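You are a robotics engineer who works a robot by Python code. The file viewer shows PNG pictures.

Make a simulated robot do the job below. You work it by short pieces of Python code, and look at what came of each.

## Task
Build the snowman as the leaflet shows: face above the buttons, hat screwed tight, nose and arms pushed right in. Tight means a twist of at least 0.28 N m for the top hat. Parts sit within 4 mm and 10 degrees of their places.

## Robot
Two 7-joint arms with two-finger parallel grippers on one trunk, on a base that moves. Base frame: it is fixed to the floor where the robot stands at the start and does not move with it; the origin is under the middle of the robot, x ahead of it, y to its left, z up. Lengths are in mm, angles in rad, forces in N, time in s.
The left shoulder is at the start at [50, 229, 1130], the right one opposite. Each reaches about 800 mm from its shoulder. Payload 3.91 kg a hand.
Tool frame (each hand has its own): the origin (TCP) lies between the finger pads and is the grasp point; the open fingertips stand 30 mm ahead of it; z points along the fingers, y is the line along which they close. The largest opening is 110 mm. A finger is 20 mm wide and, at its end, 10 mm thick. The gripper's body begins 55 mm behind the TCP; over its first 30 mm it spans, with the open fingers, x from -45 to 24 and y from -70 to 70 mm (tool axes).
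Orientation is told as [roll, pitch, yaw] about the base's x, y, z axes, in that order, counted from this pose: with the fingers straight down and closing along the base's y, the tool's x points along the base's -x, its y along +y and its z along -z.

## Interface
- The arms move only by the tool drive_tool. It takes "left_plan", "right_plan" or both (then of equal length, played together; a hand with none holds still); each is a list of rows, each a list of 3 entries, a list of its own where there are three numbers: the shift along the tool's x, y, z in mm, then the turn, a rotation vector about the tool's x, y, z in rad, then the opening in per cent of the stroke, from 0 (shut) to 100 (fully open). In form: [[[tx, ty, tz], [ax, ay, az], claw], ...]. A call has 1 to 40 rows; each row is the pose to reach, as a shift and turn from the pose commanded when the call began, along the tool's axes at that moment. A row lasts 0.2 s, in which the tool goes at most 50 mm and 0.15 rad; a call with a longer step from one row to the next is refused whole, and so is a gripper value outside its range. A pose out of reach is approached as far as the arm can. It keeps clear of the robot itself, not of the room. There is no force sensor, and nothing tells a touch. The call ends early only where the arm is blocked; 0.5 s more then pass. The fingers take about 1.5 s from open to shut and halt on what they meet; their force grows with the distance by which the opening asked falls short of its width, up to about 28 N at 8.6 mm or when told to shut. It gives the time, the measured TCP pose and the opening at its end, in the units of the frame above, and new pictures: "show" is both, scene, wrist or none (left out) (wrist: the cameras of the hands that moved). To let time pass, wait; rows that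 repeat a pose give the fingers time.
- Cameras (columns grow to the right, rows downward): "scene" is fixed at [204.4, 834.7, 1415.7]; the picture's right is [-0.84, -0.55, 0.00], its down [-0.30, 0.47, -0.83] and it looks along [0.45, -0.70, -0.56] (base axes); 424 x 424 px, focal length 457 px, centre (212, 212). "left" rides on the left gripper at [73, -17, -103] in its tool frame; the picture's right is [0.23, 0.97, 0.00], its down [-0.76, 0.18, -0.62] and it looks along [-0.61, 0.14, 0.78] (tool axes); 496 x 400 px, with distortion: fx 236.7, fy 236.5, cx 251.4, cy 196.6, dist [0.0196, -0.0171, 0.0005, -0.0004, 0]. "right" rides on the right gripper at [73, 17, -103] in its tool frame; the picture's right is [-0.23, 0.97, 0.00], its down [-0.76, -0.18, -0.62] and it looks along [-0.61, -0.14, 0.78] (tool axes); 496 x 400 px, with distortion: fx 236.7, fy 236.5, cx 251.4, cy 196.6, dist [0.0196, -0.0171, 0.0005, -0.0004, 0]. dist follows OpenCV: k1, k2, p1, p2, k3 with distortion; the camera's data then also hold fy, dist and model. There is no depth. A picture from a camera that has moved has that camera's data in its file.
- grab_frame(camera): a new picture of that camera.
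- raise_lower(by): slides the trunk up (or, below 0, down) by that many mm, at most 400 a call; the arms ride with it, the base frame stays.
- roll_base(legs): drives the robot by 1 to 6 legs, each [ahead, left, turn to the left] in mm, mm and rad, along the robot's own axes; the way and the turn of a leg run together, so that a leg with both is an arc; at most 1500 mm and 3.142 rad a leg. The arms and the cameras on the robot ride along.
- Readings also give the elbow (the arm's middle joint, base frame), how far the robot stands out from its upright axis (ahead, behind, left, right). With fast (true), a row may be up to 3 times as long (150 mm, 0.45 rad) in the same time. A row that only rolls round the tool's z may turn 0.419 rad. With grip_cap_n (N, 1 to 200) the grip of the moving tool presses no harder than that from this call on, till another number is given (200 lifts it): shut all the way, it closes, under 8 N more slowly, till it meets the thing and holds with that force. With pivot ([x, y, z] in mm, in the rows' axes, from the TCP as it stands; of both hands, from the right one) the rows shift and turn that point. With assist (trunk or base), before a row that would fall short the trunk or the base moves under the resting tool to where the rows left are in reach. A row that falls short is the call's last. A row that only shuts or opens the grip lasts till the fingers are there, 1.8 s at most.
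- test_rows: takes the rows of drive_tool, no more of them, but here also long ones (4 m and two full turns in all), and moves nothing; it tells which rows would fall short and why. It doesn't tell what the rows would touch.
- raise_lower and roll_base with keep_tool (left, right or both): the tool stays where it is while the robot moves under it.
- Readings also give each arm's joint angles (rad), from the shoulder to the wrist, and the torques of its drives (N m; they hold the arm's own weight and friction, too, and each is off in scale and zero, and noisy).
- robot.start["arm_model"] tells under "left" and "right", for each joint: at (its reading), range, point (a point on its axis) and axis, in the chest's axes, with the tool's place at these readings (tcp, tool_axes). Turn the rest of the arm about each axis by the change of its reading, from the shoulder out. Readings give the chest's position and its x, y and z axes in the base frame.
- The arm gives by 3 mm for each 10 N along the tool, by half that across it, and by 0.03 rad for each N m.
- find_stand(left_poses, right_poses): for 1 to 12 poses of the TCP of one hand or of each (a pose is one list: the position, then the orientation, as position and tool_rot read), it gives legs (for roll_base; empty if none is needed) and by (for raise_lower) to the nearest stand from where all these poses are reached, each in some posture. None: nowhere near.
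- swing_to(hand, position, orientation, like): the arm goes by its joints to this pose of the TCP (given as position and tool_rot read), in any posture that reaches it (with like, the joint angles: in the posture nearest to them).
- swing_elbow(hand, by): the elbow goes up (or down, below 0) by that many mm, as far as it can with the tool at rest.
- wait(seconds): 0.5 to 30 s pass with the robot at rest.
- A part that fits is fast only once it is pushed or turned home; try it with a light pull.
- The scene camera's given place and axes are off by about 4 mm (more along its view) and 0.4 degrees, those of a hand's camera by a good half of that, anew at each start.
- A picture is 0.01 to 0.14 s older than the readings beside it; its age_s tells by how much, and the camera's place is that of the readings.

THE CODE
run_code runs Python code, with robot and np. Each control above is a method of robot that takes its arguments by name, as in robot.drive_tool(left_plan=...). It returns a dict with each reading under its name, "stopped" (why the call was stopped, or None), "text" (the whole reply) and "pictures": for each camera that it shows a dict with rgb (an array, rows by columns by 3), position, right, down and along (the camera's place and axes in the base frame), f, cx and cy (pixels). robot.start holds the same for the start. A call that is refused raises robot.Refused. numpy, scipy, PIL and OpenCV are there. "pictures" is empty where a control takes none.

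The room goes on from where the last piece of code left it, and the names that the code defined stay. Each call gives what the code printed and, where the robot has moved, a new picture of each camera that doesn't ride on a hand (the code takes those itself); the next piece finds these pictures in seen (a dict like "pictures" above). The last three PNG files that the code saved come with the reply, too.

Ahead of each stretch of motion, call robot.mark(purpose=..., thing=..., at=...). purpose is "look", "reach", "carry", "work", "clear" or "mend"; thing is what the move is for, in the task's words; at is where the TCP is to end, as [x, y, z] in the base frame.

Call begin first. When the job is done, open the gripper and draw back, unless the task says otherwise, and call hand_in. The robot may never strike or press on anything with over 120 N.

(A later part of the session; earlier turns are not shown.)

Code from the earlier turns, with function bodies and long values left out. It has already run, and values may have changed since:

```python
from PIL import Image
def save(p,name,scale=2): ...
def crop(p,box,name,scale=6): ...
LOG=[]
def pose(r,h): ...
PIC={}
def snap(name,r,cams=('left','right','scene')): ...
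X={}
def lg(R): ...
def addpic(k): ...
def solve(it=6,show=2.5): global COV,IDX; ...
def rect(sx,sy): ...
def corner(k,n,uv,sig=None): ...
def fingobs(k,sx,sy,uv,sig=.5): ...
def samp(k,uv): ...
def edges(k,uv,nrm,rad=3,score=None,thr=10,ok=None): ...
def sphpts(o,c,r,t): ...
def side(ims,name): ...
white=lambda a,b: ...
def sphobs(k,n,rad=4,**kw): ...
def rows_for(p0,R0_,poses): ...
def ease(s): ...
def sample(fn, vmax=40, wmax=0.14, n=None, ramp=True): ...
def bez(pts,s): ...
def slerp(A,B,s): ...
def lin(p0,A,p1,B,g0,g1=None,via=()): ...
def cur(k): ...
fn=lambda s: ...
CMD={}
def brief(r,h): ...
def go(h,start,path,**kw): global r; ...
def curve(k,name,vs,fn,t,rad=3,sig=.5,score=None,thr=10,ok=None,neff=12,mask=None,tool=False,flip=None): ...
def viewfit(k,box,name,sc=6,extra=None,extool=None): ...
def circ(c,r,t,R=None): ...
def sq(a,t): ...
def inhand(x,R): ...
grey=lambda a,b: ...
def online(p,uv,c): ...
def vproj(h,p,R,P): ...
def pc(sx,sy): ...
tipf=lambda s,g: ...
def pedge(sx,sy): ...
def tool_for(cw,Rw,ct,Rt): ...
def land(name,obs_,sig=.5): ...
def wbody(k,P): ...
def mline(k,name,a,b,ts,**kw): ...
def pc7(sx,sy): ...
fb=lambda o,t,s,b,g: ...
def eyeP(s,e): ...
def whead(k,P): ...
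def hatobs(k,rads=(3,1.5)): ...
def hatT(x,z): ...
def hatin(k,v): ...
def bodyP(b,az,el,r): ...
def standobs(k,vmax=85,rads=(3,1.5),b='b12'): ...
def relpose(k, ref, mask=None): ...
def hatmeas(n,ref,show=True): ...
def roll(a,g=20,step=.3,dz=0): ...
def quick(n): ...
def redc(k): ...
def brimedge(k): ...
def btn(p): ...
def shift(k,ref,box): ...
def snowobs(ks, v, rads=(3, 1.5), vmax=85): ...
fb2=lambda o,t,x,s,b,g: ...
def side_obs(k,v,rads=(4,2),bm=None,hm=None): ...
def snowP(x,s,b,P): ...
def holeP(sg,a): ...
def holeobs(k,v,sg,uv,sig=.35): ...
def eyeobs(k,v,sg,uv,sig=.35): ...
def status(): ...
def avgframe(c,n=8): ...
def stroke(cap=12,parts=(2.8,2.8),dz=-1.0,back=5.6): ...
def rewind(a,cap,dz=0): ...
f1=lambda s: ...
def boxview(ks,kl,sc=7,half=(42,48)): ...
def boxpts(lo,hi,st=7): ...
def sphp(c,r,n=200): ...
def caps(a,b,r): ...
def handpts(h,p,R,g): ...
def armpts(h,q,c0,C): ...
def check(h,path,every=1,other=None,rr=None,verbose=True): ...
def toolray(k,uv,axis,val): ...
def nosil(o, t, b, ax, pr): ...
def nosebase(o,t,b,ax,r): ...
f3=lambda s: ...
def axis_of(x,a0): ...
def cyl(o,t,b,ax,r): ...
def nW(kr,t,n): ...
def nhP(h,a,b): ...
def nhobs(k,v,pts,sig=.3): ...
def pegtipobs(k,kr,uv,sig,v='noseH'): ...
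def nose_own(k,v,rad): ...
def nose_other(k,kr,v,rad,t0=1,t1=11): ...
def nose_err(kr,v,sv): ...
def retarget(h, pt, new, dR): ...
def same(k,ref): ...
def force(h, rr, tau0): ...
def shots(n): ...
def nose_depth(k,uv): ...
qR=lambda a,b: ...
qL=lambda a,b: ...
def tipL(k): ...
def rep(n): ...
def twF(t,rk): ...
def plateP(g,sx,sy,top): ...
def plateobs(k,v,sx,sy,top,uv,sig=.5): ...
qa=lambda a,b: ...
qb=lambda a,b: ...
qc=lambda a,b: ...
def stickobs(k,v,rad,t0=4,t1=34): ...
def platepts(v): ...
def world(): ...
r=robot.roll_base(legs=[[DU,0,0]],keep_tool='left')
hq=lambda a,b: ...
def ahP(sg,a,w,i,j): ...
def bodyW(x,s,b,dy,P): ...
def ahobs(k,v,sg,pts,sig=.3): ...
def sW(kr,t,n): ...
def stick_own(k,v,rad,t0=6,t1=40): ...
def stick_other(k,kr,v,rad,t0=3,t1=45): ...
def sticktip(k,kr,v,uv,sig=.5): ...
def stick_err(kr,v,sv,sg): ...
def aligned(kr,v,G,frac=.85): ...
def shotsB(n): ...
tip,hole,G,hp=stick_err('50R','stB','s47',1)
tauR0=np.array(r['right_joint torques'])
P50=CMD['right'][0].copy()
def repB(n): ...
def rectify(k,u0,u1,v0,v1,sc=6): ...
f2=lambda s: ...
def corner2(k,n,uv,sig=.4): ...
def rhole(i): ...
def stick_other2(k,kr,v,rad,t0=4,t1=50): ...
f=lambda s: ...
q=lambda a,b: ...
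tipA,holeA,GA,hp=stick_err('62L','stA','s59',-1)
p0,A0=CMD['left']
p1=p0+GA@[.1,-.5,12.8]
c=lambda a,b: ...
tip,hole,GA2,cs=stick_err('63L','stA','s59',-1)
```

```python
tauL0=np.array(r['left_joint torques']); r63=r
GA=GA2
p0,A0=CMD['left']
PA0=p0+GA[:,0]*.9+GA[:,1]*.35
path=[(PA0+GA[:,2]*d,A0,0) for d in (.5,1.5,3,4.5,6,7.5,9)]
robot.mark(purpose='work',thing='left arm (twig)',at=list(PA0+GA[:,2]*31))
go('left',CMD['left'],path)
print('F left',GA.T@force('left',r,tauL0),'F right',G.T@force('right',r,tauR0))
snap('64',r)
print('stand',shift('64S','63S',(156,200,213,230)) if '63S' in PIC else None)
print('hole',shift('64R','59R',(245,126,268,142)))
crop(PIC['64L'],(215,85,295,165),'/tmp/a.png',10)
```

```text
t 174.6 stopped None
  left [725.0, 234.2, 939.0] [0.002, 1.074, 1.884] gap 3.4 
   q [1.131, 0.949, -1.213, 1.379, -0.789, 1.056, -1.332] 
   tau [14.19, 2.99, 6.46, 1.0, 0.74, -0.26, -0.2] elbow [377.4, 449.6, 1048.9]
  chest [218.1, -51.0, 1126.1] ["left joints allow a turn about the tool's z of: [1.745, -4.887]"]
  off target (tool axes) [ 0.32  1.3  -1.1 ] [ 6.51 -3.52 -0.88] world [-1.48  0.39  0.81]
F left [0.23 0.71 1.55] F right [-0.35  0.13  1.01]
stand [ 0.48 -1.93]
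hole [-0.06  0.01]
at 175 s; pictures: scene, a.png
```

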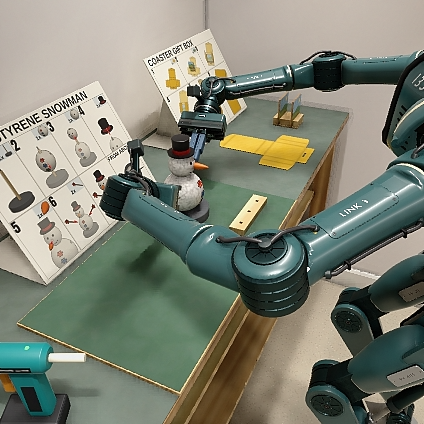

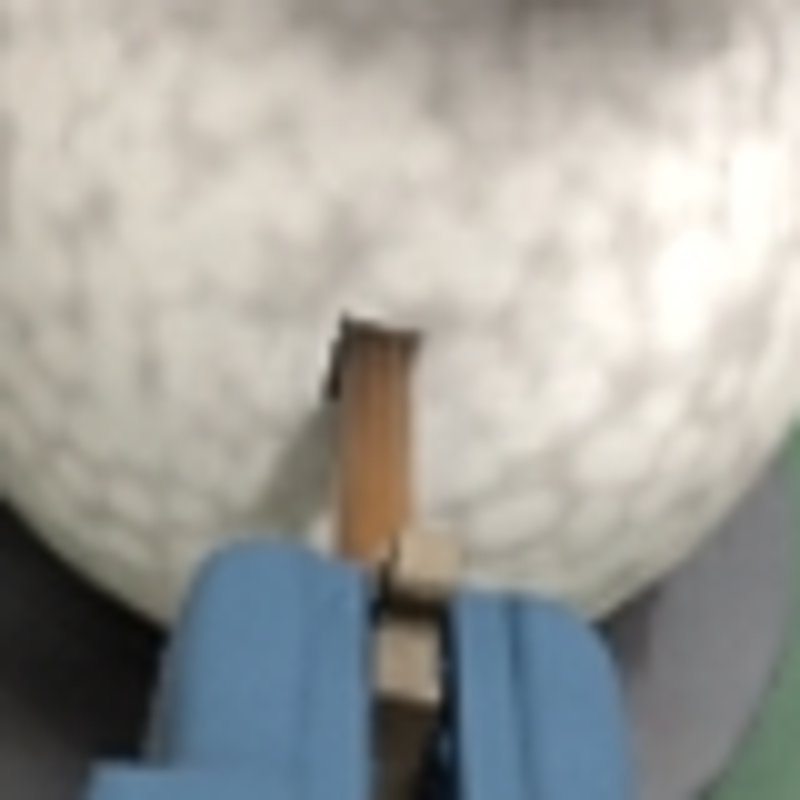

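```python
PA1=PA0-GA[:,1]*.3
path=[(PA1+GA[:,2]*d,A0,0) for d in (11,14,17.5,21,24,27,29.5,31.5,32.5)]
go('left',CMD['left'],path)
print('F left',GA.T@force('left',r,tauL0),'F right',G.T@force('right',r,tauR0))
snap('65',r)
print('hole',shift('65R','59R',(245,126,268,142)))
print('travel',GA.T@(pose(r,'left')[0]-pose(r63,'left')[0]))
crop(PIC['65L'],(215,85,295,165),'/tmp/a.png',10)
```

```text
t 176.6 stopped None
  left [731.6, 216.3, 927.7] [0.004, 1.074, 1.884] gap 3.4 
   q [1.122, 0.908, -1.223, 1.374, -0.812, 1.023, -1.321] 
   tau [13.45, 1.74, 5.94, 2.03, 0.6, -0.45, -0.18] elbow [388.2, 441.3, 1045.8]
  chest [217.7, -50.7, 1126.1] ["left joints allow a turn about the tool's z of: [1.745, -4.887]"]
  off target (tool axes) [-0.67  0.84 -2.46] [ 4.51 -3.52 -0.88] world [-1.54  2.12  0.58]
F left [0.22 0.36 5.07] F right [ 0.66 -0.01  0.81]
hole [0.12 0.01]
travel [ 1.38 -0.79 30.41]
at 177 s; pictures: scene, a.png
```

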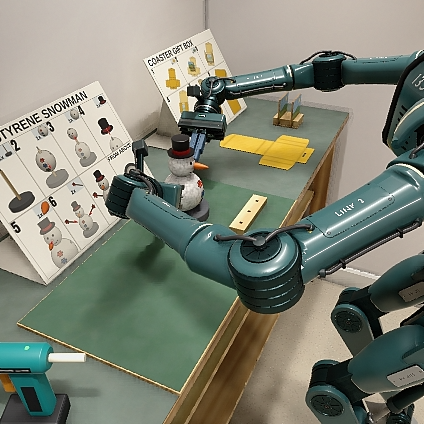

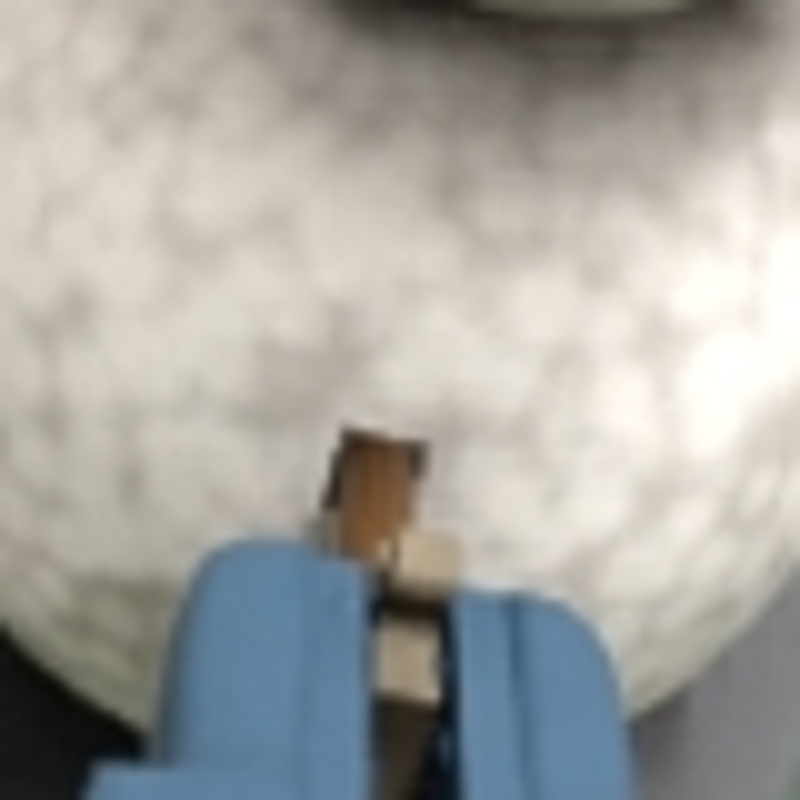

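```python
def go2(pl,pr,**kw):
    global r
    r=robot.drive_tool(left_plan=rows_for(*CMD['left'],pl),right_plan=rows_for(*CMD['right'],pr),**kw)
    CMD['left']=(np.array(pl[-1][0]),pl[-1][1]);CMD['right']=(np.array(pr[-1][0]),pr[-1][1])
    brief(r,['left','right'])
    for h in('left','right'):
        p,A=pose(r,h);print(h,'off target',CMD[h][1].T@(p-CMD[h][0]),lg(CMD[h][1].T@A)*1000)
r65=r
AR=CMD['right'][1]
PR1=CMD['right'][0]-G[:,2]*31.5
print(G.T@(PR1-P50))
robot.mark(purpose='work',thing='arms (twigs): press home',at=list(PA1+GA[:,2]*38))
go2([(PA1+GA[:,2]*d,A0,0) for d in (33,34.5,36,37.2,38)],[(PR1+G[:,2]*d,AR,0) for d in (33.3,35.2,37,38.4,39.3)])
print('F left',GA.T@force('left',r,tauL0),'F right',G.T@force('right',r,tauR0))
snap('66',r)
print('hole R',shift('66R','59R',(245,126,268,142)),'hole L',shift('66L','65L',(240,115,266,134)))
print('travel L',GA.T@(pose(r,'left')[0]-pose(r65,'left')[0]),'R',G.T@(pose(r,'right')[0]-pose(r65,'right')[0]))
crop(PIC['66L'],(215,85,295,165),'/tmp/a.png',10);crop(PIC['66R'],(215,85,295,165),'/tmp/b.png',10)
```

```text
[0. 0. 0.]
t 177.8 stopped None
  left [732.0, 216.2, 927.7] [-0.002, 1.072, 1.88] gap 3.4 
   q [1.121, 0.904, -1.222, 1.368, -0.812, 1.023, -1.323] 
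   tau [12.8, -3.85, 3.85, 3.1, 0.6, -0.78, -0.14] elbow [390.1, 438.2, 1041.8]
  right [790.8, 25.6, 928.2] [-0.015, 1.083, -1.278] gap 3.3 
   q [1.347, 0.316, -1.503, 0.855, -0.632, 1.173, -1.511] 
   tau [14.41, -5.54, 2.42, 4.1, 0.44, -0.05, 0.02] elbow [601.3, -302.6, 1063.2]
  chest [215.9, -50.4, 1125.7] ["left joints allow a turn about the tool's z of: [1.745, -5.061]", "right joints allow a turn about the tool's z of: [4.887, -1.571]"]
left off target [-0.59  0.53 -7.77] [ 6.99 -5.53  1.03]
right off target [  0.37  -1.7  -10.5 ] [-5.04  4.36 -0.57]
F left [ 0.77 -1.92 16.78] F right [-0.58  0.95 15.85]
hole R [-0.19  0.09] hole L [0.55 0.2 ]
travel L [ 0.1  -0.35  0.19] R [-0.4  -2.01 -0.96]
at 178 s; pictures: scene, a.png, b.png
```

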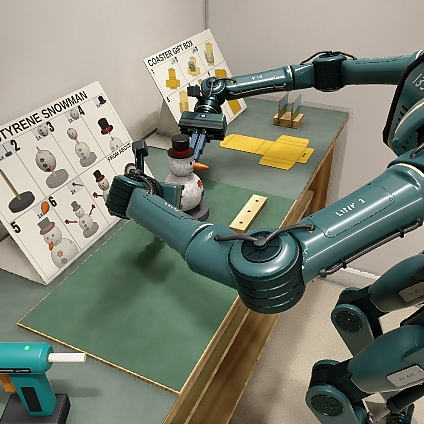

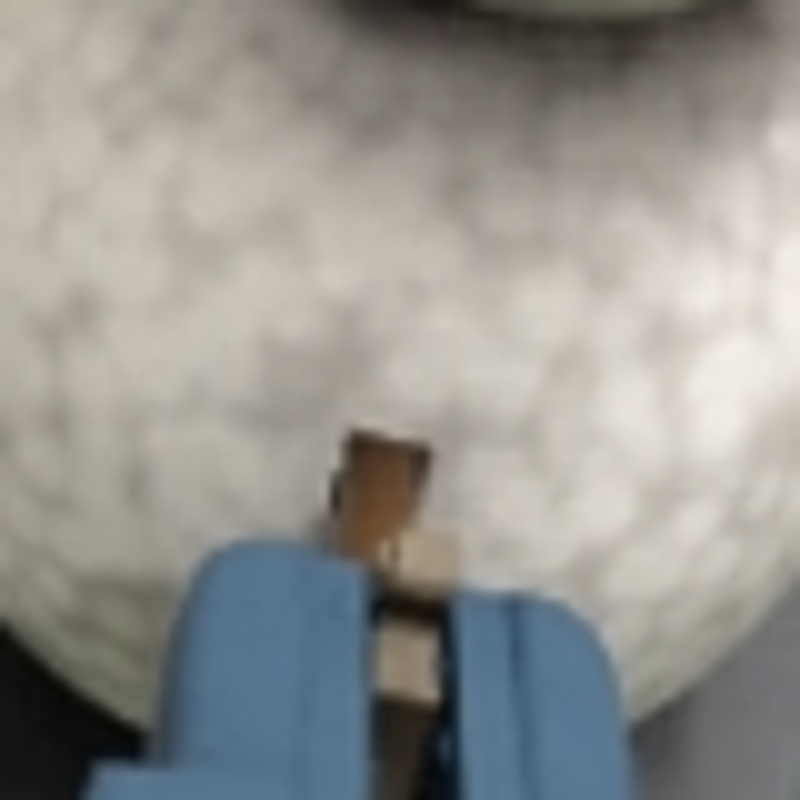

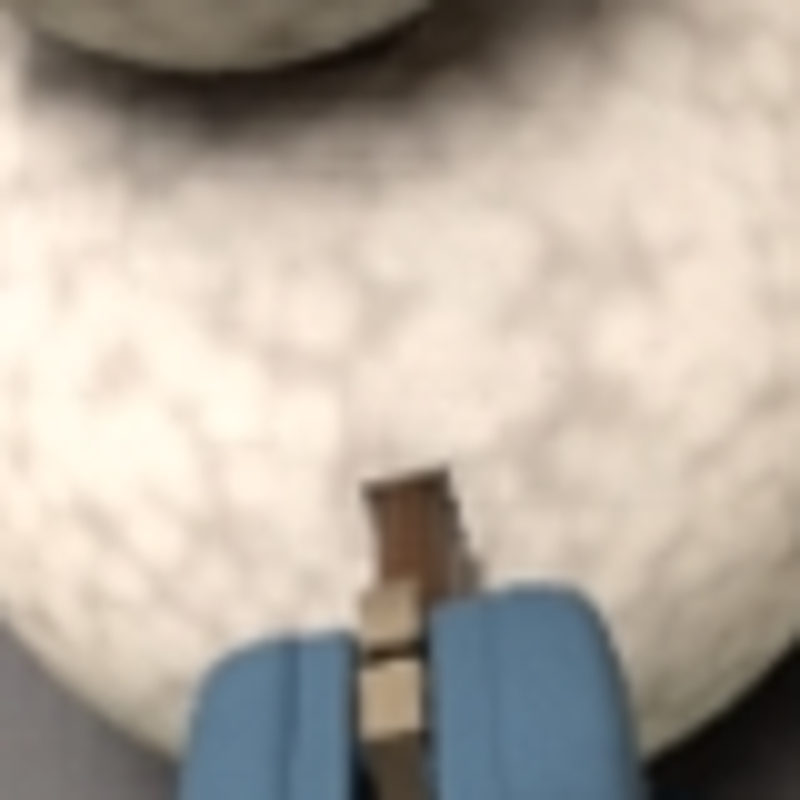

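```python
go2([(PA1+GA[:,2]*d,A0,0) for d in (36,33.5,31.6,30.8)],[(PR1+G[:,2]*d,AR,0) for d in (37.2,34.6,32.5,31.5)])
print('F left',GA.T@force('left',r,tauL0),'F right',G.T@force('right',r,tauR0))
snap('67',r);r67=r
print('hole R',shift('67R','59R',(245,126,268,142)),'hole L',shift('67L','65L',(240,115,266,134)))
print('travel L',GA.T@(pose(r,'left')[0]-pose(r65,'left')[0]),'R',G.T@(pose(r,'right')[0]-pose(r65,'right')[0]))
print(r['text'])
```

```text
t 178.8 stopped None
  left [731.5, 216.2, 927.6] [0.0, 1.075, 1.885] gap 3.4 
   q [1.119, 0.909, -1.22, 1.377, -0.812, 1.019, -1.321] 
   tau [14.09, 1.91, 6.02, 1.06, 0.66, -0.19, -0.21] elbow [387.9, 438.0, 1047.4]
  right [790.6, 25.4, 928.2] [-0.018, 1.083, -1.278] gap 3.3 
   q [1.347, 0.319, -1.501, 0.862, -0.632, 1.175, -1.51] 
   tau [18.67, 1.01, 4.54, 1.04, 0.45, 0.46, 0.03] elbow [600.1, -306.3, 1061.2]
  chest [216.7, -50.3, 1127.0] ["left joints allow a turn about the tool's z of: [1.745, -4.887]", "right joints allow a turn about the tool's z of: [4.887, -1.571]"]
left off target [-0.73  0.95 -0.66] [ 9.39 -2.52 -1.34]
right off target [ 0.32 -1.92 -2.81] [-2.04  4.36 -0.57]
F left [0.12 0.55 3.47] F right [ 0.14 -1.    0.9 ]
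hole R [ 0.28 -0.2 ] hole L [ 0.05 -0.05]
travel L [-0.06  0.13  0.1 ] R [-0.46 -2.26 -1.07]
t: 178.8
left_position: [731.5, 216.2, 927.6]
left_tool_rot: [0.0, 1.075, 1.885]
left_finger_gap: 3.4
left_joint angles: [1.119, 0.909, -1.22, 1.377, -0.812, 1.019, -1.321]
left_joint torques: [14.09, 1.91, 6.02, 1.06, 0.66, -0.19, -0.21]
left_elbow: [387.9, 438.0, 1047.4]
right_position: [790.6, 25.4, 928.2]
right_tool_rot: [-0.018, 1.083, -1.278]
right_finger_gap: 3.3
right_joint angles: [1.347, 0.319, -1.501, 0.862, -0.632, 1.175, -1.51]
right_joint torques: [18.67, 1.01, 4.54, 1.04, 0.45, 0.46, 0.03]
right_elbow: [600.1, -306.3, 1061.2]
left joints allow a turn about the tool's z of: [1.745, -4.887]
right joints allow a turn about the tool's z of: [4.887, -1.571]
trunk travel left (down, up): [-346.0, 157.0]
robot x, y, heading: [216.1, -50.9, 0.14]
stands out: [651.0, 295.0, 528.0, 370.0]
chest position: [216.7, -50.3, 1127.0]
chest axes: [[0.9899, 0.1416, 0.0002], [-0.1416, 0.9899, 0.0], [-0.0002, 0.0, 1.0]]
at 179 s; pictures: scene
```

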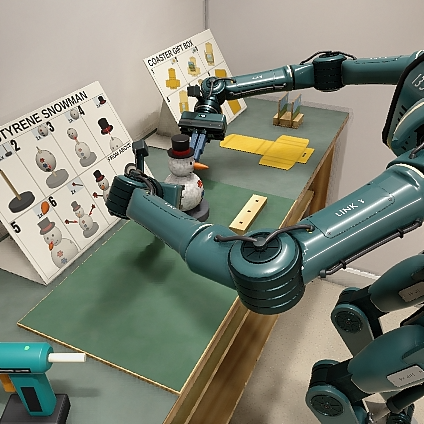

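```python
robot.mark(purpose='work',thing='arms (twigs): light pull to check the fit',at=list(PA1+GA[:,2]*25))
PA2=PA1+GA[:,1]*.3; PR2=PR1-G[:,1]*.9
dl=(30.8,30.8,30.8,30,29,27.8,26.5,25.3,24.5); dr=(31.3,31,30.8,29.8,28.6,27.2,25.8,24.5,23.5)
go2([(PA2+GA[:,2]*d,A0,0) for d in dl],[(PR2+G[:,2]*d,AR,0) for d in dr],grip_cap_n=1)
print('F left',GA.T@force('left',r,tauL0),'F right',G.T@force('right',r,tauR0))
snap('68',r);r68=r
print('travel L',GA.T@(pose(r,'left')[0]-pose(r67,'left')[0]),'R',G.T@(pose(r,'right')[0]-pose(r67,'right')[0]))
def pair(ks,box,name,sc=8):
    ims=[Image.fromarray(PIC[k]['rgb']).crop(box) for k in ks];w,h=ims[0].size
    out=Image.new('RGB',(w*sc*len(ims),h*sc))
    for i,im in enumerate(ims): out.paste(im.resize((w*sc,h*sc),Image.BICUBIC),(i*w*sc,0))
    out.save(name)
pair(['67L','68L'],(230,110,280,180),'/tmp/a.png',12);pair(['67R','68R'],(230,110,280,180),'/tmp/b.png',12)
```

```text
t 180.9 stopped None
  left [728.1, 220.7, 930.0] [0.015, 1.078, 1.892] gap 3.7 
   q [1.119, 0.915, -1.213, 1.37, -0.803, 1.038, -1.326] 
   tau [14.42, 3.48, 6.45, 0.83, 0.77, -0.15, -0.14] elbow [385.8, 439.0, 1043.8]
  right [793.3, 21.0, 931.2] [-0.021, 1.081, -1.278] gap 3.9 
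   q [1.354, 0.328, -1.499, 0.859, -0.634, 1.192, -1.508] 
   tau [19.11, 1.85, 5.2, 0.85, 0.58, 0.3, 0.06] elbow [602.9, -309.2, 1061.5]
  chest [216.9, -50.2, 1127.1] ["left joints allow a turn about the tool's z of: [1.745, -4.887]", "right joints allow a turn about the tool's z of: [4.887, -1.571]"]
left off target [-1.11  2.5  -0.17] [ 0.56  0.52 -4.64]
right off target [ 0.62  0.21 -0.66] [ 0.96  2.36 -0.54]
F left [0.14 1.18 0.31] F right [ 0.68 -0.5  -0.56]
travel L [-0.39  1.85 -5.83] R [ 0.28  1.22 -5.84]
at 181 s; pictures: scene, a.png, b.png
```

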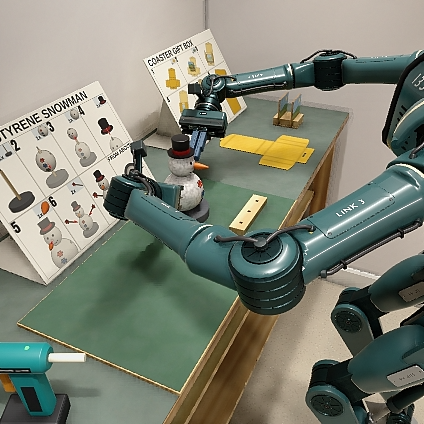

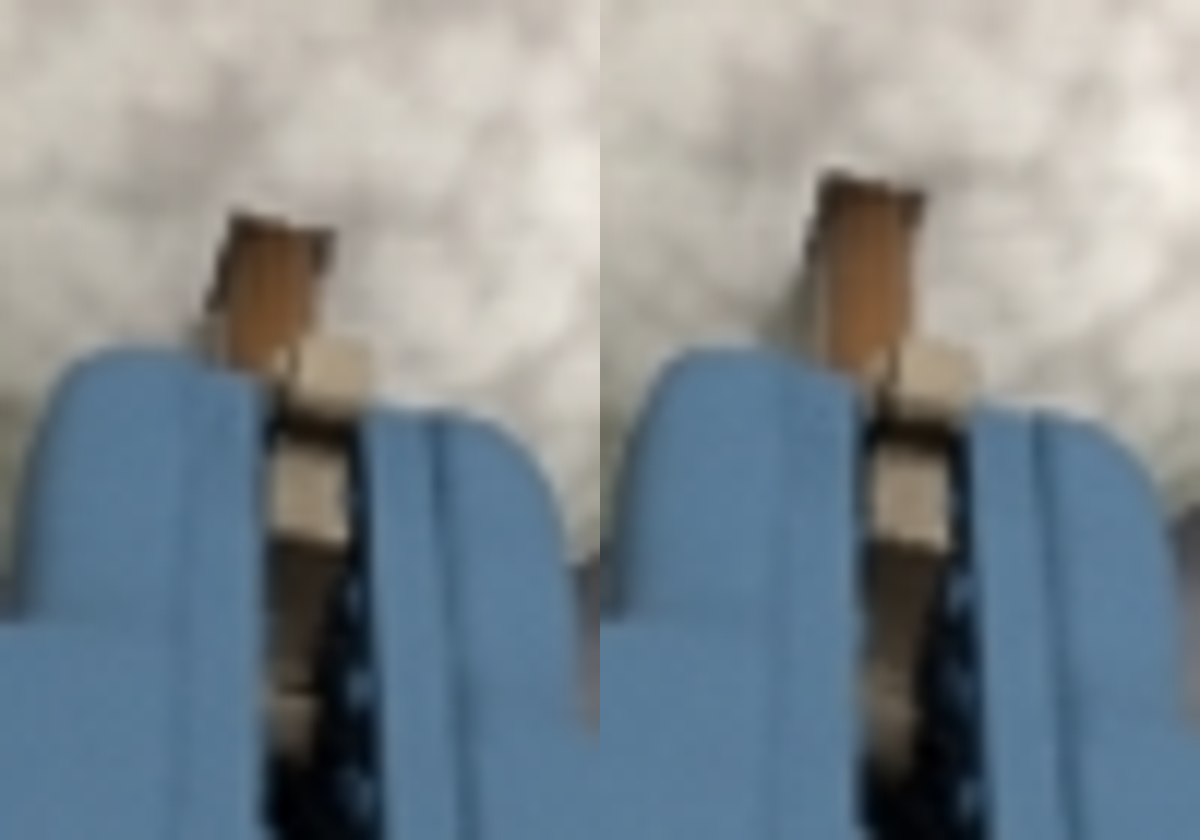

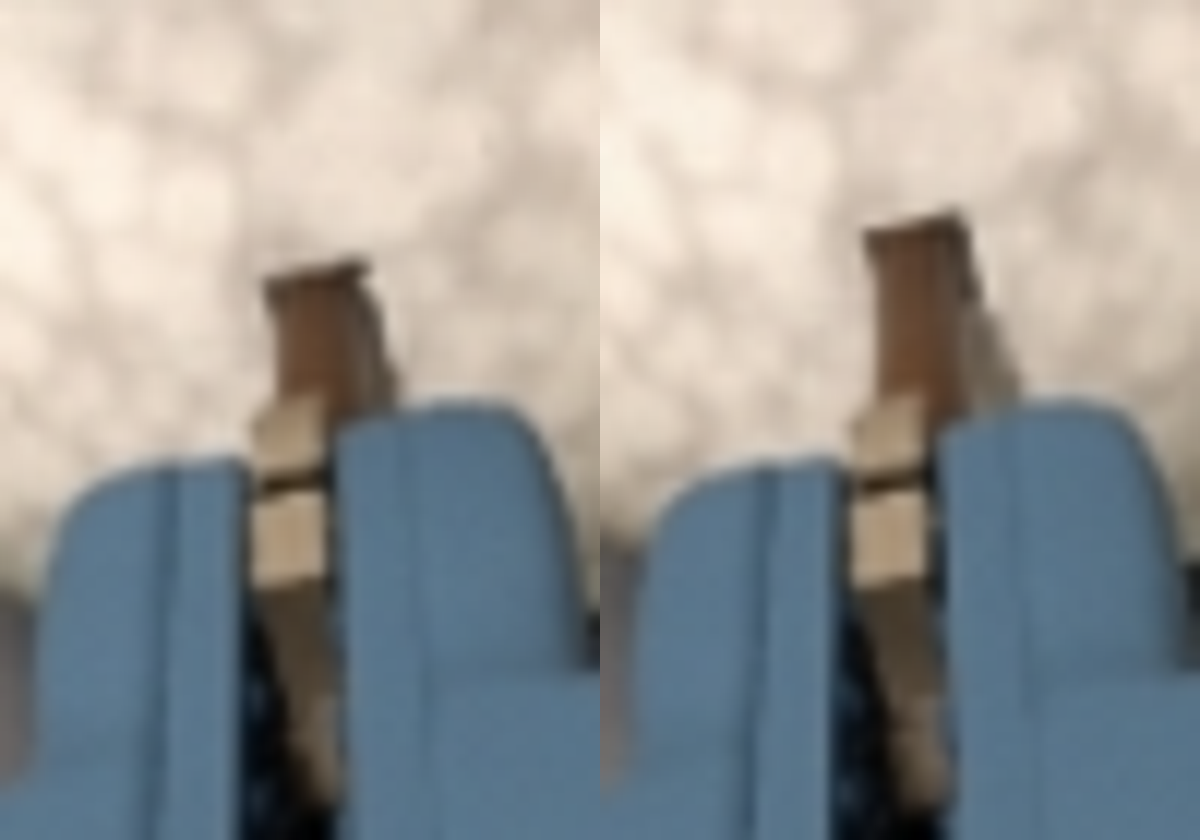

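```python
for i,(h,c,rr) in enumerate(LOG):
    if rr['t']<95: continue
    p,A=pose(rr,h)
    print(i,h,rr['t'],'cmd',c[0].round(1),'off',(c[1].T@(p-c[0])).round(1),'gap',rr[h+'_finger_gap'],'tau',rr[h+'_joint torques'])
print(list(PIC)[-70:])
```

```text
36 left 98.2 cmd [ 760.9  121.6 1015.4] off [ 1.  -1.6 -0.3] gap 38.3 tau [18.33, -0.1, 4.62, -0.41, 0.41, 0.2, -0.14]
37 left 99.4 cmd [ 760.9  121.6 1015.4] off [ 0.8 -0.2  1.5] gap 37.7 tau [17.15, -0.44, 4.52, -0.17, 0.66, 0.54, -0.24]
38 left 100.8 cmd [ 760.9  121.6 1015.4] off [-0.2  1.3  0.6] gap 37.7 tau [18.18, 0.8, 4.36, -0.44, 0.37, 0.38, -0.3]
39 left 102.0 cmd [ 760.9  121.6 1015.4] off [ 1.3 -0.   1.2] gap 38.0 tau [18.49, 0.79, 4.56, -0.29, 0.35, 0.43, -0.4]
40 left 104.5 cmd [ 760.9  121.6 1015.4] off [ 0.1 -0.7  0.9] gap 37.5 tau [18.1, -0.96, 4.25, -0.01, 0.6, 0.77, -0.57]
41 left 106.5 cmd [ 760.9  121.6 1015.4] off [ 0.  -0.5  0.8] gap 37.5 tau [18.51, 0.19, 4.56, -0.37, 0.66, 0.82, -0.47]
42 left 108.1 cmd [ 760.9  121.6 1015.4] off [-0.  -1.   0.8] gap 37.8 tau [18.43, 0.15, 4.5, -0.11, 0.26, 0.97, -0.61]
43 left 109.2 cmd [ 760.9  121.6 1010.4] off [ 0.6 -2.5 -3.5] gap 37.8 tau [13.51, -0.04, 2.42, 0.27, 0.52, 0.73, -0.32]
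44 right 111.4 cmd [742.9  61.4 925.8] off [-0.1 -0.3 -1.7] gap 109.7 tau [15.63, 1.23, 6.58, 2.76, 0.13, -0.44, -0.01]
45 right 115.9 cmd [597.8  96.1 921.1] off [ 1.8  0.1 -1.3] gap 23.2 tau [14.73, 2.25, 6.52, -1.44, -0.32, 0.24, 0.0]
46 right 117.8 cmd [613.1  97.7 856.9] off [ 2.1  0.1 -0.1] gap 12.4 tau [15.38, 0.77, 5.8, -0.54, -0.26, 0.26, -0.02]
47 right 119.1 cmd [613.1  97.7 882.9] off [ 3.   0.8 -1. ] gap 12.4 tau [15.28, 1.81, 6.17, -0.49, -0.34, 0.32, 0.0]
48 right 124.5 cmd [670.9  91.2 952.7] off [ 1.  -0.5 -0.8] gap 12.4 tau [14.06, 1.11, 5.85, -0.76, -0.69, 0.68, 0.02]
49 right 126.0 cmd [687.9  96.1 952.3] off [-0.4  0.3 -1.7] gap 12.4 tau [14.57, 2.59, 5.48, -0.87, -0.73, 0.63, -0.02]
50 right 127.4 cmd [697.7  99.8 952.5] off [-0.8 -0.1 -0.7] gap 12.4 tau [14.97, 2.0, 6.03, -1.53, -0.67, 0.52, -0.05]
51 right 128.8 cmd [708.2 103.1 952.5] off [-1.1  0.  -5.6] gap 12.3 tau [17.29, 3.51, 6.03, -5.16, -1.28, 0.13, -0.01]
52 right 129.9 cmd [702.5 101.3 952.5] off [ 0.9 -0.6  0.1] gap 12.1 tau [15.06, 2.14, 5.75, -1.69, -0.79, 0.69, -0.04]
53 right 130.6 cmd [700.4 100.7 952.5] off [-0.3  0.4 -1.3] gap 12.1 tau [15.65, 2.81, 6.06, -1.02, -0.78, 0.77, 0.01]
54 right 131.9 cmd [689.4  97.3 952.5] off [-0.2  0.5 -1.1] gap 12.1 tau [14.41, 2.48, 5.28, -1.04, -0.84, 0.68, 0.08]
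55 right 133.6 cmd [698.6 101.2 952.5] off [-1.2  0.2 -0.9] gap 12.2 tau [15.43, 2.72, 5.62, -1.94, -0.65, 0.52, -0.03]
56 right 134.6 cmd [704.4 103.  952.5] off [-1.1  0.5 -2.4] gap 12.2 tau [15.15, 2.62, 5.58, -1.57, -0.93, 0.16, -0.03]
57 right 135.4 cmd [708.2 104.2 952.5] off [-2.2  0.4 -6.1] gap 12.3 tau [16.83, 2.88, 6.32, -5.16, -1.4, -0.07, -0.07]
58 right 136.2 cmd [712.  105.3 952.5] off [-2.9 -1.3 -8.2] gap 12.2 tau [16.21, 4.03, 5.66, -6.07, -1.37, 0.25, -0.05]
59 right 137.1 cmd [705.6 103.4 952.5] off [-0.7 -1.4 -1.7] gap 12.2 tau [14.21, 2.29, 5.27, -3.13, -0.76, 0.61, -0.03]
60 right 139.0 cmd [701.8 102.2 952.5] off [-0.4 -0.9 -0.6] gap 13.7 tau [14.84, 3.43, 5.02, -1.02, -0.5, 0.95, 0.02]
61 right 140.6 cmd [667.4  91.5 956.5] off [-0.5 -1.9 -1.6] gap 29.0 tau [14.71, 2.59, 5.97, -1.17, -0.71, 0.65, -0.01]
62 right 143.9 cmd [588.9  -6.9 951.9] off [-0.3 -2.5  0.7] gap 25.1 tau [13.91, 2.65, 4.98, -2.65, -0.12, 0.23, 0.01]
63 right 147.2 cmd [633.8  -0.5 900. ] off [-0.9  0.2 -1.9] gap 3.6 tau [14.52, 2.58, 5.19, -2.61, -0.12, 0.26, 0.04]
64 right 150.6 cmd [801.3  -8.7 949.2] off [ 1.1 -0.5 -1.6] gap 3.3 tau [18.63, 1.14, 4.97, 0.61, 0.47, 0.05, 0.03]
65 right 152.0 cmd [800.2   1.8 941.4] off [ 1.5 -0.9  0.1] gap 3.3 tau [18.45, 1.71, 5.04, 0.32, 0.56, 0.26, -0.02]
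66 right 153.4 cmd [798.    8.5 937.7] off [ 0.6 -0.5 -1.3] gap 3.3 tau [18.89, 0.96, 5.62, 0.92, 0.83, 0.13, -0.03]
67 right 154.4 cmd [796.4  13.5 934.8] off [ 0.5  0.1 -1.6] gap 3.3 tau [19.64, 0.6, 5.82, 1.24, 0.79, 0.17, 0.01]
68 right 155.5 cmd [795.1  17.7 932.5] off [ 1.   0.6 -1.5] gap 3.3 tau [19.86, 1.72, 5.44, 1.72, 0.77, 0.16, 0.08]
69 right 156.4 cmd [793.7  21.9 930.1] off [ 0.4 -1.  -0.9] gap 3.3 tau [19.74, 0.47, 5.48, 1.76, 0.82, 0.13, 0.07]
70 right 157.5 cmd [792.4  26.1 927.8] off [ 0.8 -0.5  0.1] gap 3.3 tau [18.09, 0.71, 5.57, 0.87, 0.62, 0.23, 0.0]
71 right 158.6 cmd [791.   30.3 925.4] off [ 0.8 -0.5 -4.3] gap 3.3 tau [17.53, -1.49, 4.81, 1.52, 0.73, 0.02, -0.02]
72 right 159.6 cmd [789.5  34.9 922.8] off [ 0.5  0.5 -9.8] gap 3.3 tau [14.58, -5.5, 3.41, 3.08, 0.41, -0.65, 0.0]
73 right 160.5 cmd [791.7  28.2 926.6] off [ 0.6  0.8 -1.8] gap 3.3 tau [18.54, 0.89, 5.15, 1.63, 0.66, 0.25, 0.07]
74 left 163.2 cmd [ 760.9  121.6 1056.9] off [ 0.7 -1.  -1.8] gap 60.5 tau [18.74, 0.34, 5.29, -0.98, -0.01, 0.01, -0.19]
75 left 166.2 cmd [626.4  49.2 949.4] off [ 1.7 -1.9 -1.6] gap 24.1 tau [15.24, 1.01, 6.31, -0.64, -0.04, -0.12, -0.15]
76 left 167.8 cmd [626.4  49.1 900.4] off [0.5 1.2 0.2] gap 3.6 tau [15.71, 0.51, 6.61, -0.42, -0.09, -0.06, -0.18]
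77 left 169.1 cmd [626.4  49.1 926.4] off [-0.7  1.  -1. ] gap 3.4 tau [15.58, 0.22, 6.13, -1.19, -0.01, -0.02, -0.13]
78 left 171.8 cmd [720.3 252.5 947.6] off [0.  1.2 0.4] gap 3.4 tau [14.57, 4.66, 6.77, 0.78, 0.62, -0.34, -0.1]
79 left 173.0 cmd [724.2 241.9 941.6] off [-1.1  1.7 -0.4] gap 3.4 tau [14.65, 3.69, 6.8, 0.29, 0.64, -0.34, -0.24]
80 left 174.6 cmd [726.5 233.8 938.2] off [ 0.3  1.3 -1.1] gap 3.4 tau [14.19, 2.99, 6.46, 1.0, 0.74, -0.26, -0.2]
81 left 176.6 cmd [733.1 214.2 927.1] off [-0.7  0.8 -2.5] gap 3.4 tau [13.45, 1.74, 5.94, 2.03, 0.6, -0.45, -0.18]
['45S', '46L', '46R', '46S', '47L', '47R', '47S', '48L', '48R', '48S', '49L', '49R', '49S', '50L', '50R', '50S', '51L', '51R', '51S', '52L', '52R', '52S', '53L', '53R', '53S', '54L', '54R', '54S', '55L', '55R', '55S', '56L', '56R', '56S', '57L', '57R', '57S', '58L', '58R', '58S', '59L', '59R', '59S', '60L', '60R', '60S', '61L', '61R', '61S', '62L', '62R', '62S', '63L', '63R', '63S', '64L', '64R', '64S', '65L', '65R', '65S', '66L', '66R', '66S', '67L', '67R', '67S', '68L', '68R', '68S']
at 181 s; pictures: none, as the robot has not moved
```

```python
pair(['64L','65L','66L','67L','68L'],(243,110,263,145),'/tmp/a.png',18)
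pair(['55R','56R','57R','58R','59R','65R','66R','67R','68R'],(246,118,266,153),'/tmp/b.png',11)
for k in ['43R','44R','45R','46R','47R','48R','55R','56R','57R','58R','59R']:
    if k in PIC: print(k,PIC[k]['r']['t'])
```

```text
43R 136.2
44R 137.1
45R 139.0
46R 143.9
47R 145.6
48R 147.2
55R 157.5
56R 158.6
57R 159.6
58R 160.5
59R 166.2
at 181 s; pictures: a.png, b.png
```

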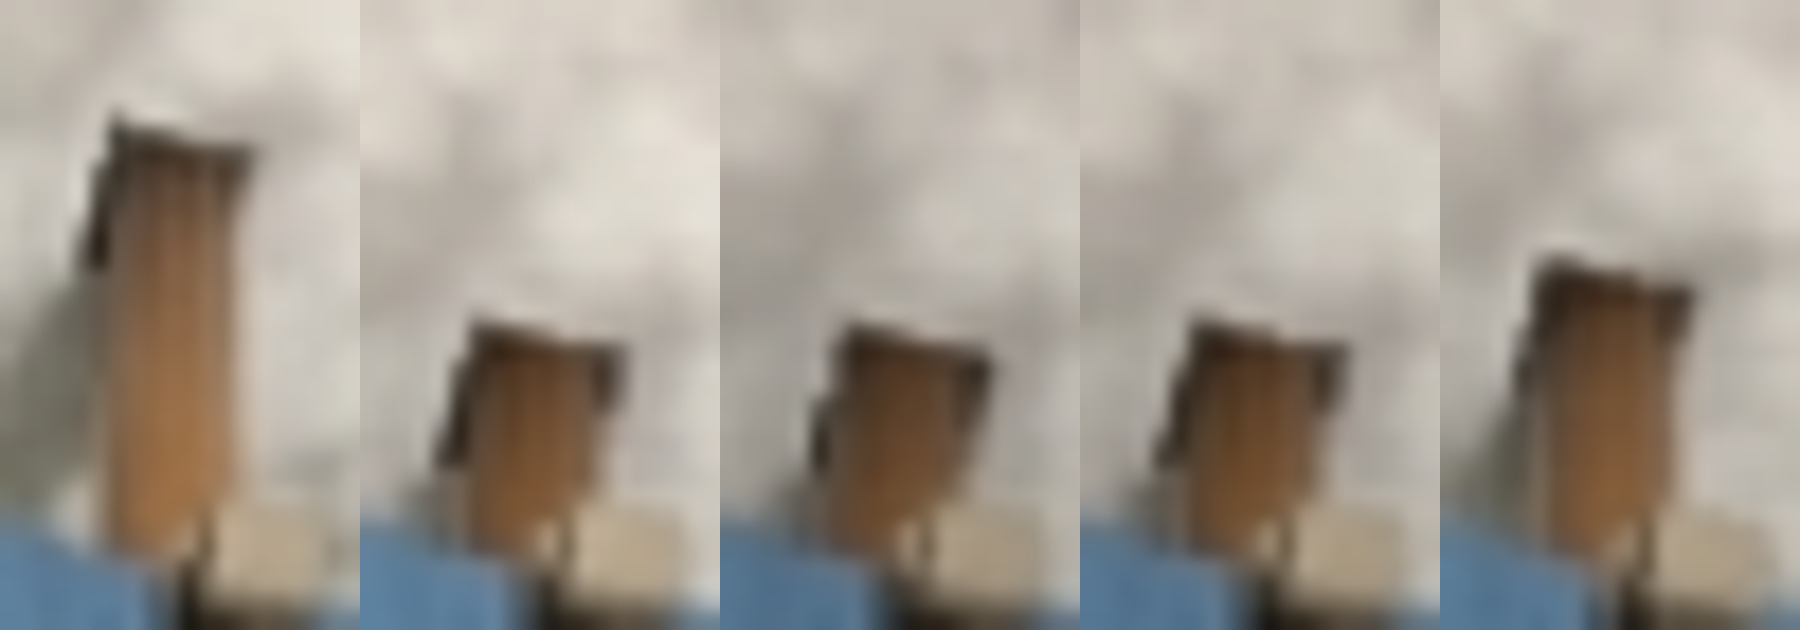

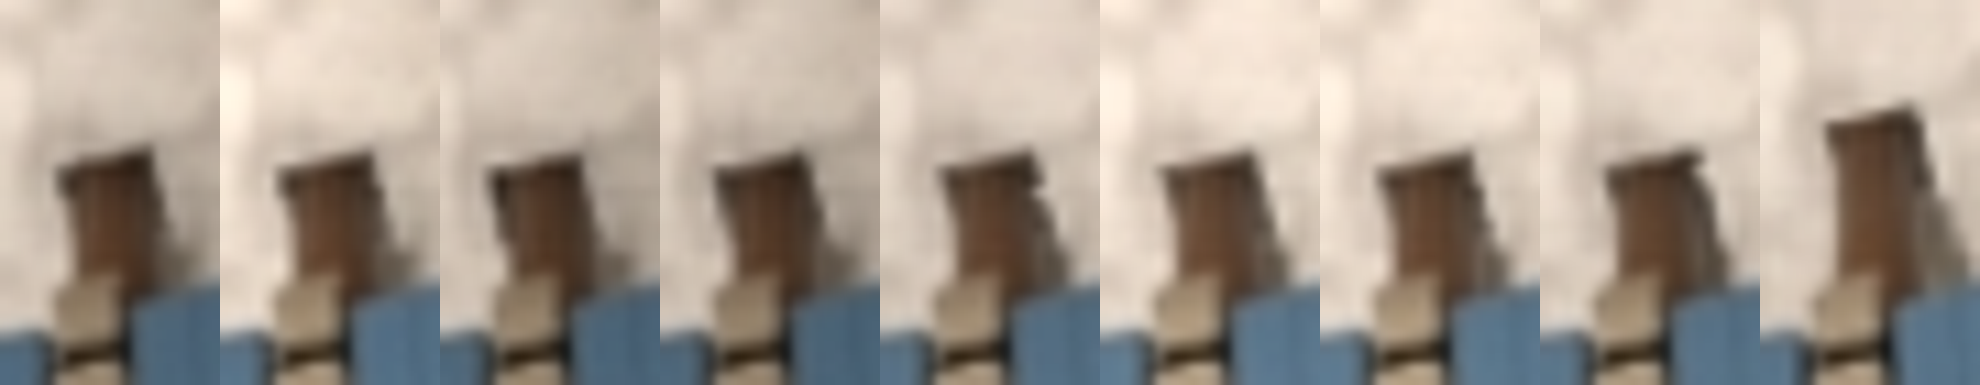

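```python
for k in ['63L','64L','65L','66L','67L','68L']:
    print(k,'tab',shift(k,'67L',(254,139,262,147)),'edge',shift(k,'67L',(253,146,259,158)),'finger',shift(k,'67L',(228,136,246,150)))
for k in ['53R','54R','55R','56R','57R','58R','59R','65R','66R','67R','68R']:
    print(k,'edge',shift(k,'67R',(251,144,257,162)),'finger',shift(k,'67R',(262,140,280,152)))
pair(['41R','42R','43R','44R','45R'],(225,120,285,200),'/tmp/a.png',6)
for k in ['36R','37R','38R','39R','40R','41R','42R','43R','44R','45R']:
    if k in PIC: print(k,PIC[k]['r']['t'],PIC[k]['tcp'])
```

```text
63L tab [-0.06 -0.01] edge [ 0.07 -0.01] finger [-1.13 -3.48]
64L tab [-0.01 -0.  ] edge [ 0.06 -0.01] finger [ 0.7  -2.66]
65L tab [-0.01 -0.07] edge [ 0.01 -0.03] finger [-0.01  0.  ]
66L tab [-0.01 -0.03] edge [-0.03 -0.01] finger [ 0.09 -0.02]
67L tab [ 0. -0.] edge [-0. -0.] finger [-0.  0.]
68L tab [0.25 0.33] edge [0.2  0.41] finger [-0.7   0.38]
53R edge [-0.   -0.05] finger [0.42 0.19]
54R edge [-0.02 -0.04] finger [0.24 0.06]
55R edge [-0.01 -0.04] finger [-0.07 -0.07]
56R edge [-0.01 -0.04] finger [-0.   -0.02]
57R edge [ 0.01 -0.01] finger [-0.17 -0.05]
58R edge [-0.01 -0.01] finger [-0.06 -0.04]
59R edge [ 0. -0.] finger [-0.08 -0.01]
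65R edge [ 0.   -0.01] finger [-0.07 -0.  ]
66R edge [ 0. -0.] finger [-0.14 -0.  ]
67R edge [0. 0.] finger [0. 0.]
68R edge [ 0.02 -0.08] finger [0.6  0.05]
36R 128.8 [702.8 101.5 953.4]
37R 129.9 [702.7 102.  953.3]
38R 130.6 [699.2  99.9 952.6]
39R 131.9 [688.5  96.5 952.7]
40R 133.6 [697.5 100.6 951.7]
41R 134.6 [702.  101.8 952.3]
42R 135.4 [702.1 102.  952.5]
43R 136.2 [703.3 104.2 952.6]
44R 137.1 [703.5 104.2 952.4]
45R 139.0 [700.9 102.8 952.3]
at 181 s; pictures: a.png
```

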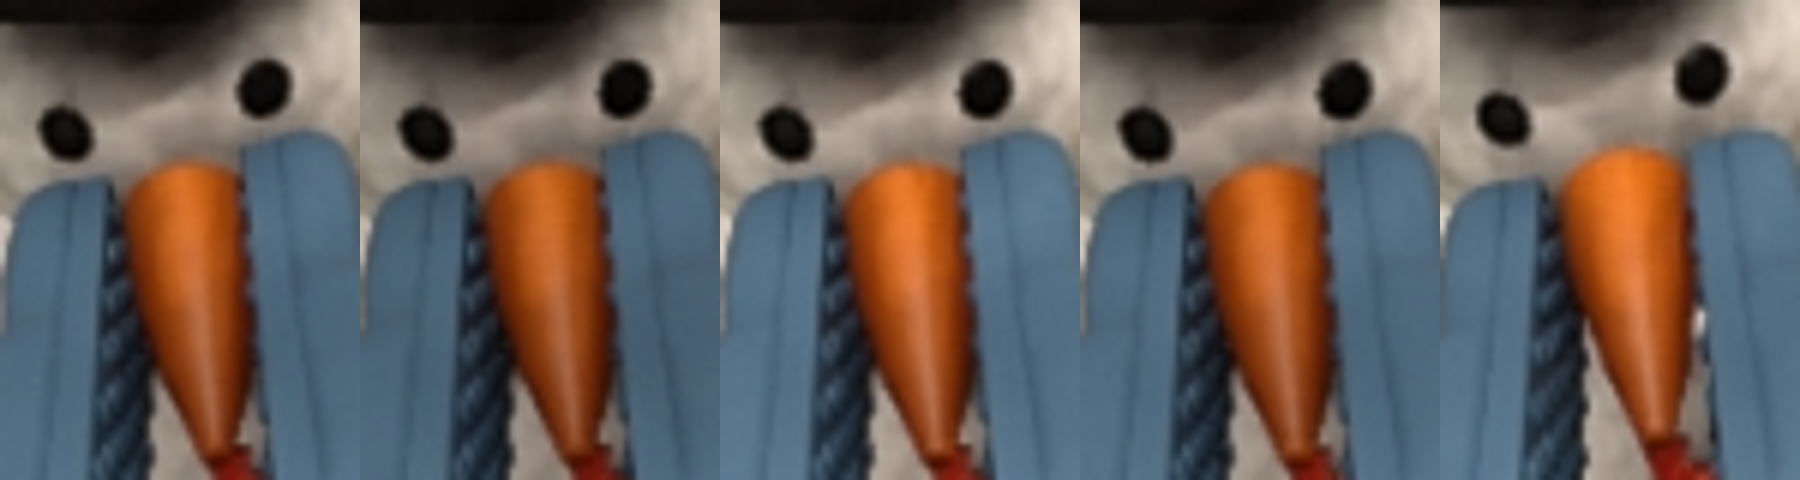

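```python
for i in range(64,74):
    h,c,rr=LOG[i];p,A=pose(rr,h)
    print(rr['t'],'cmd',(G.T@(c[0]-P50)).round(1),'meas',(G.T@(p-P50)).round(1),'rot',(lg(c[1].T@A)*1000).round(),'F',(G.T@force(h,rr,tauR0)).round(1))
t0=np.array(LOG[49][2]['right_joint torques'])
for i in range(48,62):
    h,c,rr=LOG[i];p,A=pose(rr,h)
    print(rr['t'],'off',(c[1].T@(p-c[0])).round(1),'F tool',(c[1].T@force(h,rr,t0)).round(1))
print(LOG[52][1][1])
print({k:v for k,v in X.items() if not k.startswith('T')})
crop(PIC['62L'],(0,0,496,400),'/tmp/a.png',3)
crop(PIC['68L'],(0,0,130,200),'/tmp/b.png',7)
```

```text
150.6 cmd [  2.   -2.1 -12.8] meas [  3.2  -2.7 -14.4] rot [-3. -1. -4.] F [0.2 0.9 1.3]
152.0 cmd [0. 0. 0.] meas [ 1.5 -0.9  0.1] rot [-1. -3. -3.] F [0. 0. 0.]
153.4 cmd [0. 0. 8.] meas [ 0.6 -0.5  6.7] rot [-3. -1. -0.] F [1.5 0.3 0.9]
154.4 cmd [ 0. -0. 14.] meas [ 0.5  0.1 12.4] rot [-1. -1. -0.] F [2.2 0.2 0.8]
155.5 cmd [-0.  0. 19.] meas [ 1.   0.6 17.5] rot [-1.  0. -1.] F [ 1.9 -0.5 -0.4]
156.4 cmd [ 0. -0. 24.] meas [ 0.4 -1.  23.1] rot [-1. -1. -0.] F [ 2.3 -0.   1.4]
157.5 cmd [-0.  0. 29.] meas [ 0.8 -0.5 29.1] rot [-1.  1. -1.] F [0.8 0.1 1.6]
158.6 cmd [-0. -0. 34.] meas [ 0.8 -0.5 29.7] rot [ 1.  2. -1.] F [1.  1.1 5.9]
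159.6 cmd [-0.  -0.  39.5] meas [ 0.5  0.5 29.7] rot [ 1.  5. -0.] F [-0.3  4.  16.1]
160.5 cmd [-0.  -0.  31.5] meas [ 0.6  0.8 29.7] rot [-2.  3. -0.] F [ 1.1 -0.5  1.5]
124.5 off [ 1.  -0.5 -0.8] F tool [-0.3 -0.8 -1.1]
126.0 off [-0.4  0.3 -1.7] F tool [0. 0. 0.]
127.4 off [-0.8 -0.1 -0.7] F tool [ 0.5 -1.1  1.7]
128.8 off [-1.1  0.  -5.6] F tool [ 3.6 -3.9 14.9]
129.9 off [ 0.9 -0.6  0.1] F tool [ 0.8 -0.6  1.7]
130.6 off [-0.3  0.4 -1.3] F tool [ 1.4  0.5 -1.1]
131.9 off [-0.2  0.5 -1.1] F tool [-0.  -0.1  0.6]
133.6 off [-1.2  0.2 -0.9] F tool [ 0.7 -0.7  3.2]
134.6 off [-1.1  0.5 -2.4] F tool [ 0.5 -2.   4.2]
135.4 off [-2.2  0.4 -6.1] F tool [ 3.5 -5.1 15.5]
136.2 off [-2.9 -1.3 -8.2] F tool [ 3.2 -3.8 18.1]
137.1 off [-0.7 -1.4 -1.7] F tool [ 0.1 -1.6  7.4]
139.0 off [-0.4 -0.9 -0.6] F tool [-0.1  1.9 -0.8]
140.6 off [-0.5 -1.9 -1.6] F tool [ 0.5 -0.2  0.4]
[[ 0.33  0.28  0.9 ]
 [ 0.1  -0.96  0.26]
 [ 0.94 -0.   -0.34]]
{'Gleft': array([-0.08,  0.77, -0.87, -0.1 , -0.69,  1.07]), 'Hleft': array([-2.39,  0.76,  1.32,  3.47, -2.53,  3.74]), 'Gright': array([-0.38, -0.06,  0.54,  0.12, -0.23, -1.18]), 'Hright': array([ 1.01, -3.39, -0.47,  0.52,  5.02, -0.72]), 'mat': array([686.28, 239.28, 807.38,   7.89, 163.84, 299.41]), 'rack': array([626.44,  49.34, 824.69,   8.02,  17.9 ,  75.08]), 'headhole': array([567.74, 382.36, 862.65]), 'bodyhole': array([727.8 , 460.74, 892.89]), 'fing': array([ 9.57,  0.74, 29.33]), 'scr': array([ 23.31,  25.06,  45.73, -64.62]), 'body': array([727.79, 460.72, 851.2 ,  46.87]), 'head': array([567.74, 382.37, 836.34,  29.87]), 'bodyg': array([33.13,  5.35, 41.68]), 'bodyH': array([ 0.13,  0.1 ,  9.32, -0.73,  1.47,  6.54]), 'stand': array([759.95, 120.37, 829.78,  58.29]), 'pole': array([ 21.88,   4.96, 133.85, 150.4 ]), 'lfBL': array([843.78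, 461.35, 805.9 ]), 'pd7': array([0.19, 0.06]), 'lfBR': array([902.11,  45.72, 804.63]), 'b7': array([-0.33,  0.1 , 45.33]), 'headg': array([20.35,  5.32, 26.31]), 'hat': array([543.69, 471.26, 844.89,  19.98]), 'brim': array([811.71,  29.76]), 'headH': array([  0.85,   0.06,  14.75,  -2.85, -17.05,  -2.12]), 'eye': array([21.58, 19.87, 30.15]), 'b10': array([-0.18,  0.04, 45.15]), 'b12': array([-0.29,  0.16, 45.05]), 'h12': array([ -0.06,   0.08, 113.91]), 'hatH': array([ 0.34,  0.01,  7.37,  0.13, -2.91,  0.  ]), 'armL': array([46.47, 28.09]), 'hat16': array([ 0.29,  0.01,  7.56, -0.94,  3.2 ,  0.  ]), 'hat17': array([ 0.19,  0.04,  7.62, -0.11,  0.05,  0.  ]), 'hat18': array([0.12, 0.04, 7.79, 0.68, 0.33, 0.  ]), 'hat19': array([ 0.25,  0.06,  7.49, -1.85, -0.35,  0.  ]), 'hat20': array([0.27, 0.02, 7.49, 0.66, 0.26, 0.  ]), 's21': array([761.15, 121.16,  19.64]), 'nose': array([619.55,  98.85, 824.88,  32.26]), 'nprof': array([6.77, 6.76, 5.35, 3.53, 1.64]), 's30': array([760.99, 120.11,  17.59]), 'noseH': array([ 2.54, -0.18, 32.35, 26.08, -6.82]), 'peg': array([ 2.6 , 12.13]), 's33': array([760.9 , 120.18,  17.27]), 'nh': array([29.68, -0.71,  3.24]), 'noseH2': array([ 2.39, -0.16, 32.95,  3.77, 12.39]), 'twA': array([626.61,  49.01,  -2.07,  -3.05,   7.35]), 'twB': array([633.38,  -0.5 ,   0.2 ,   1.95,   7.78]), 'tw': array([ 2.71,  9.33, 42.84, 61.3 ,  1.74]), 's45': array([761.91, 121.48,  17.28]), 's47': array([761.5 , 120.97,  16.73]), 'ahw': array([3.28]), 'dyaw': array([1.08]), 'stB': array([ 0.04, -0.09, 92.79,  0.02,  3.2 ]), 'lfA': array([909.53, 105.11, 835.33]), 'rack2': array([626.49,  49.18, 824.73,   7.95,  17.94,  75.09]), 's59': array([761.43, 122.43,  16.83]), 'twA2': array([626.37,  48.92,  -2.  ,  -2.98,   7.34]), 'holes': array([-0.14, 50.02]),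 'stA': array([ 0.51,  0.16, 92.33, -1.98,  1.56])}
at 181 s; pictures: a.png, b.png
```

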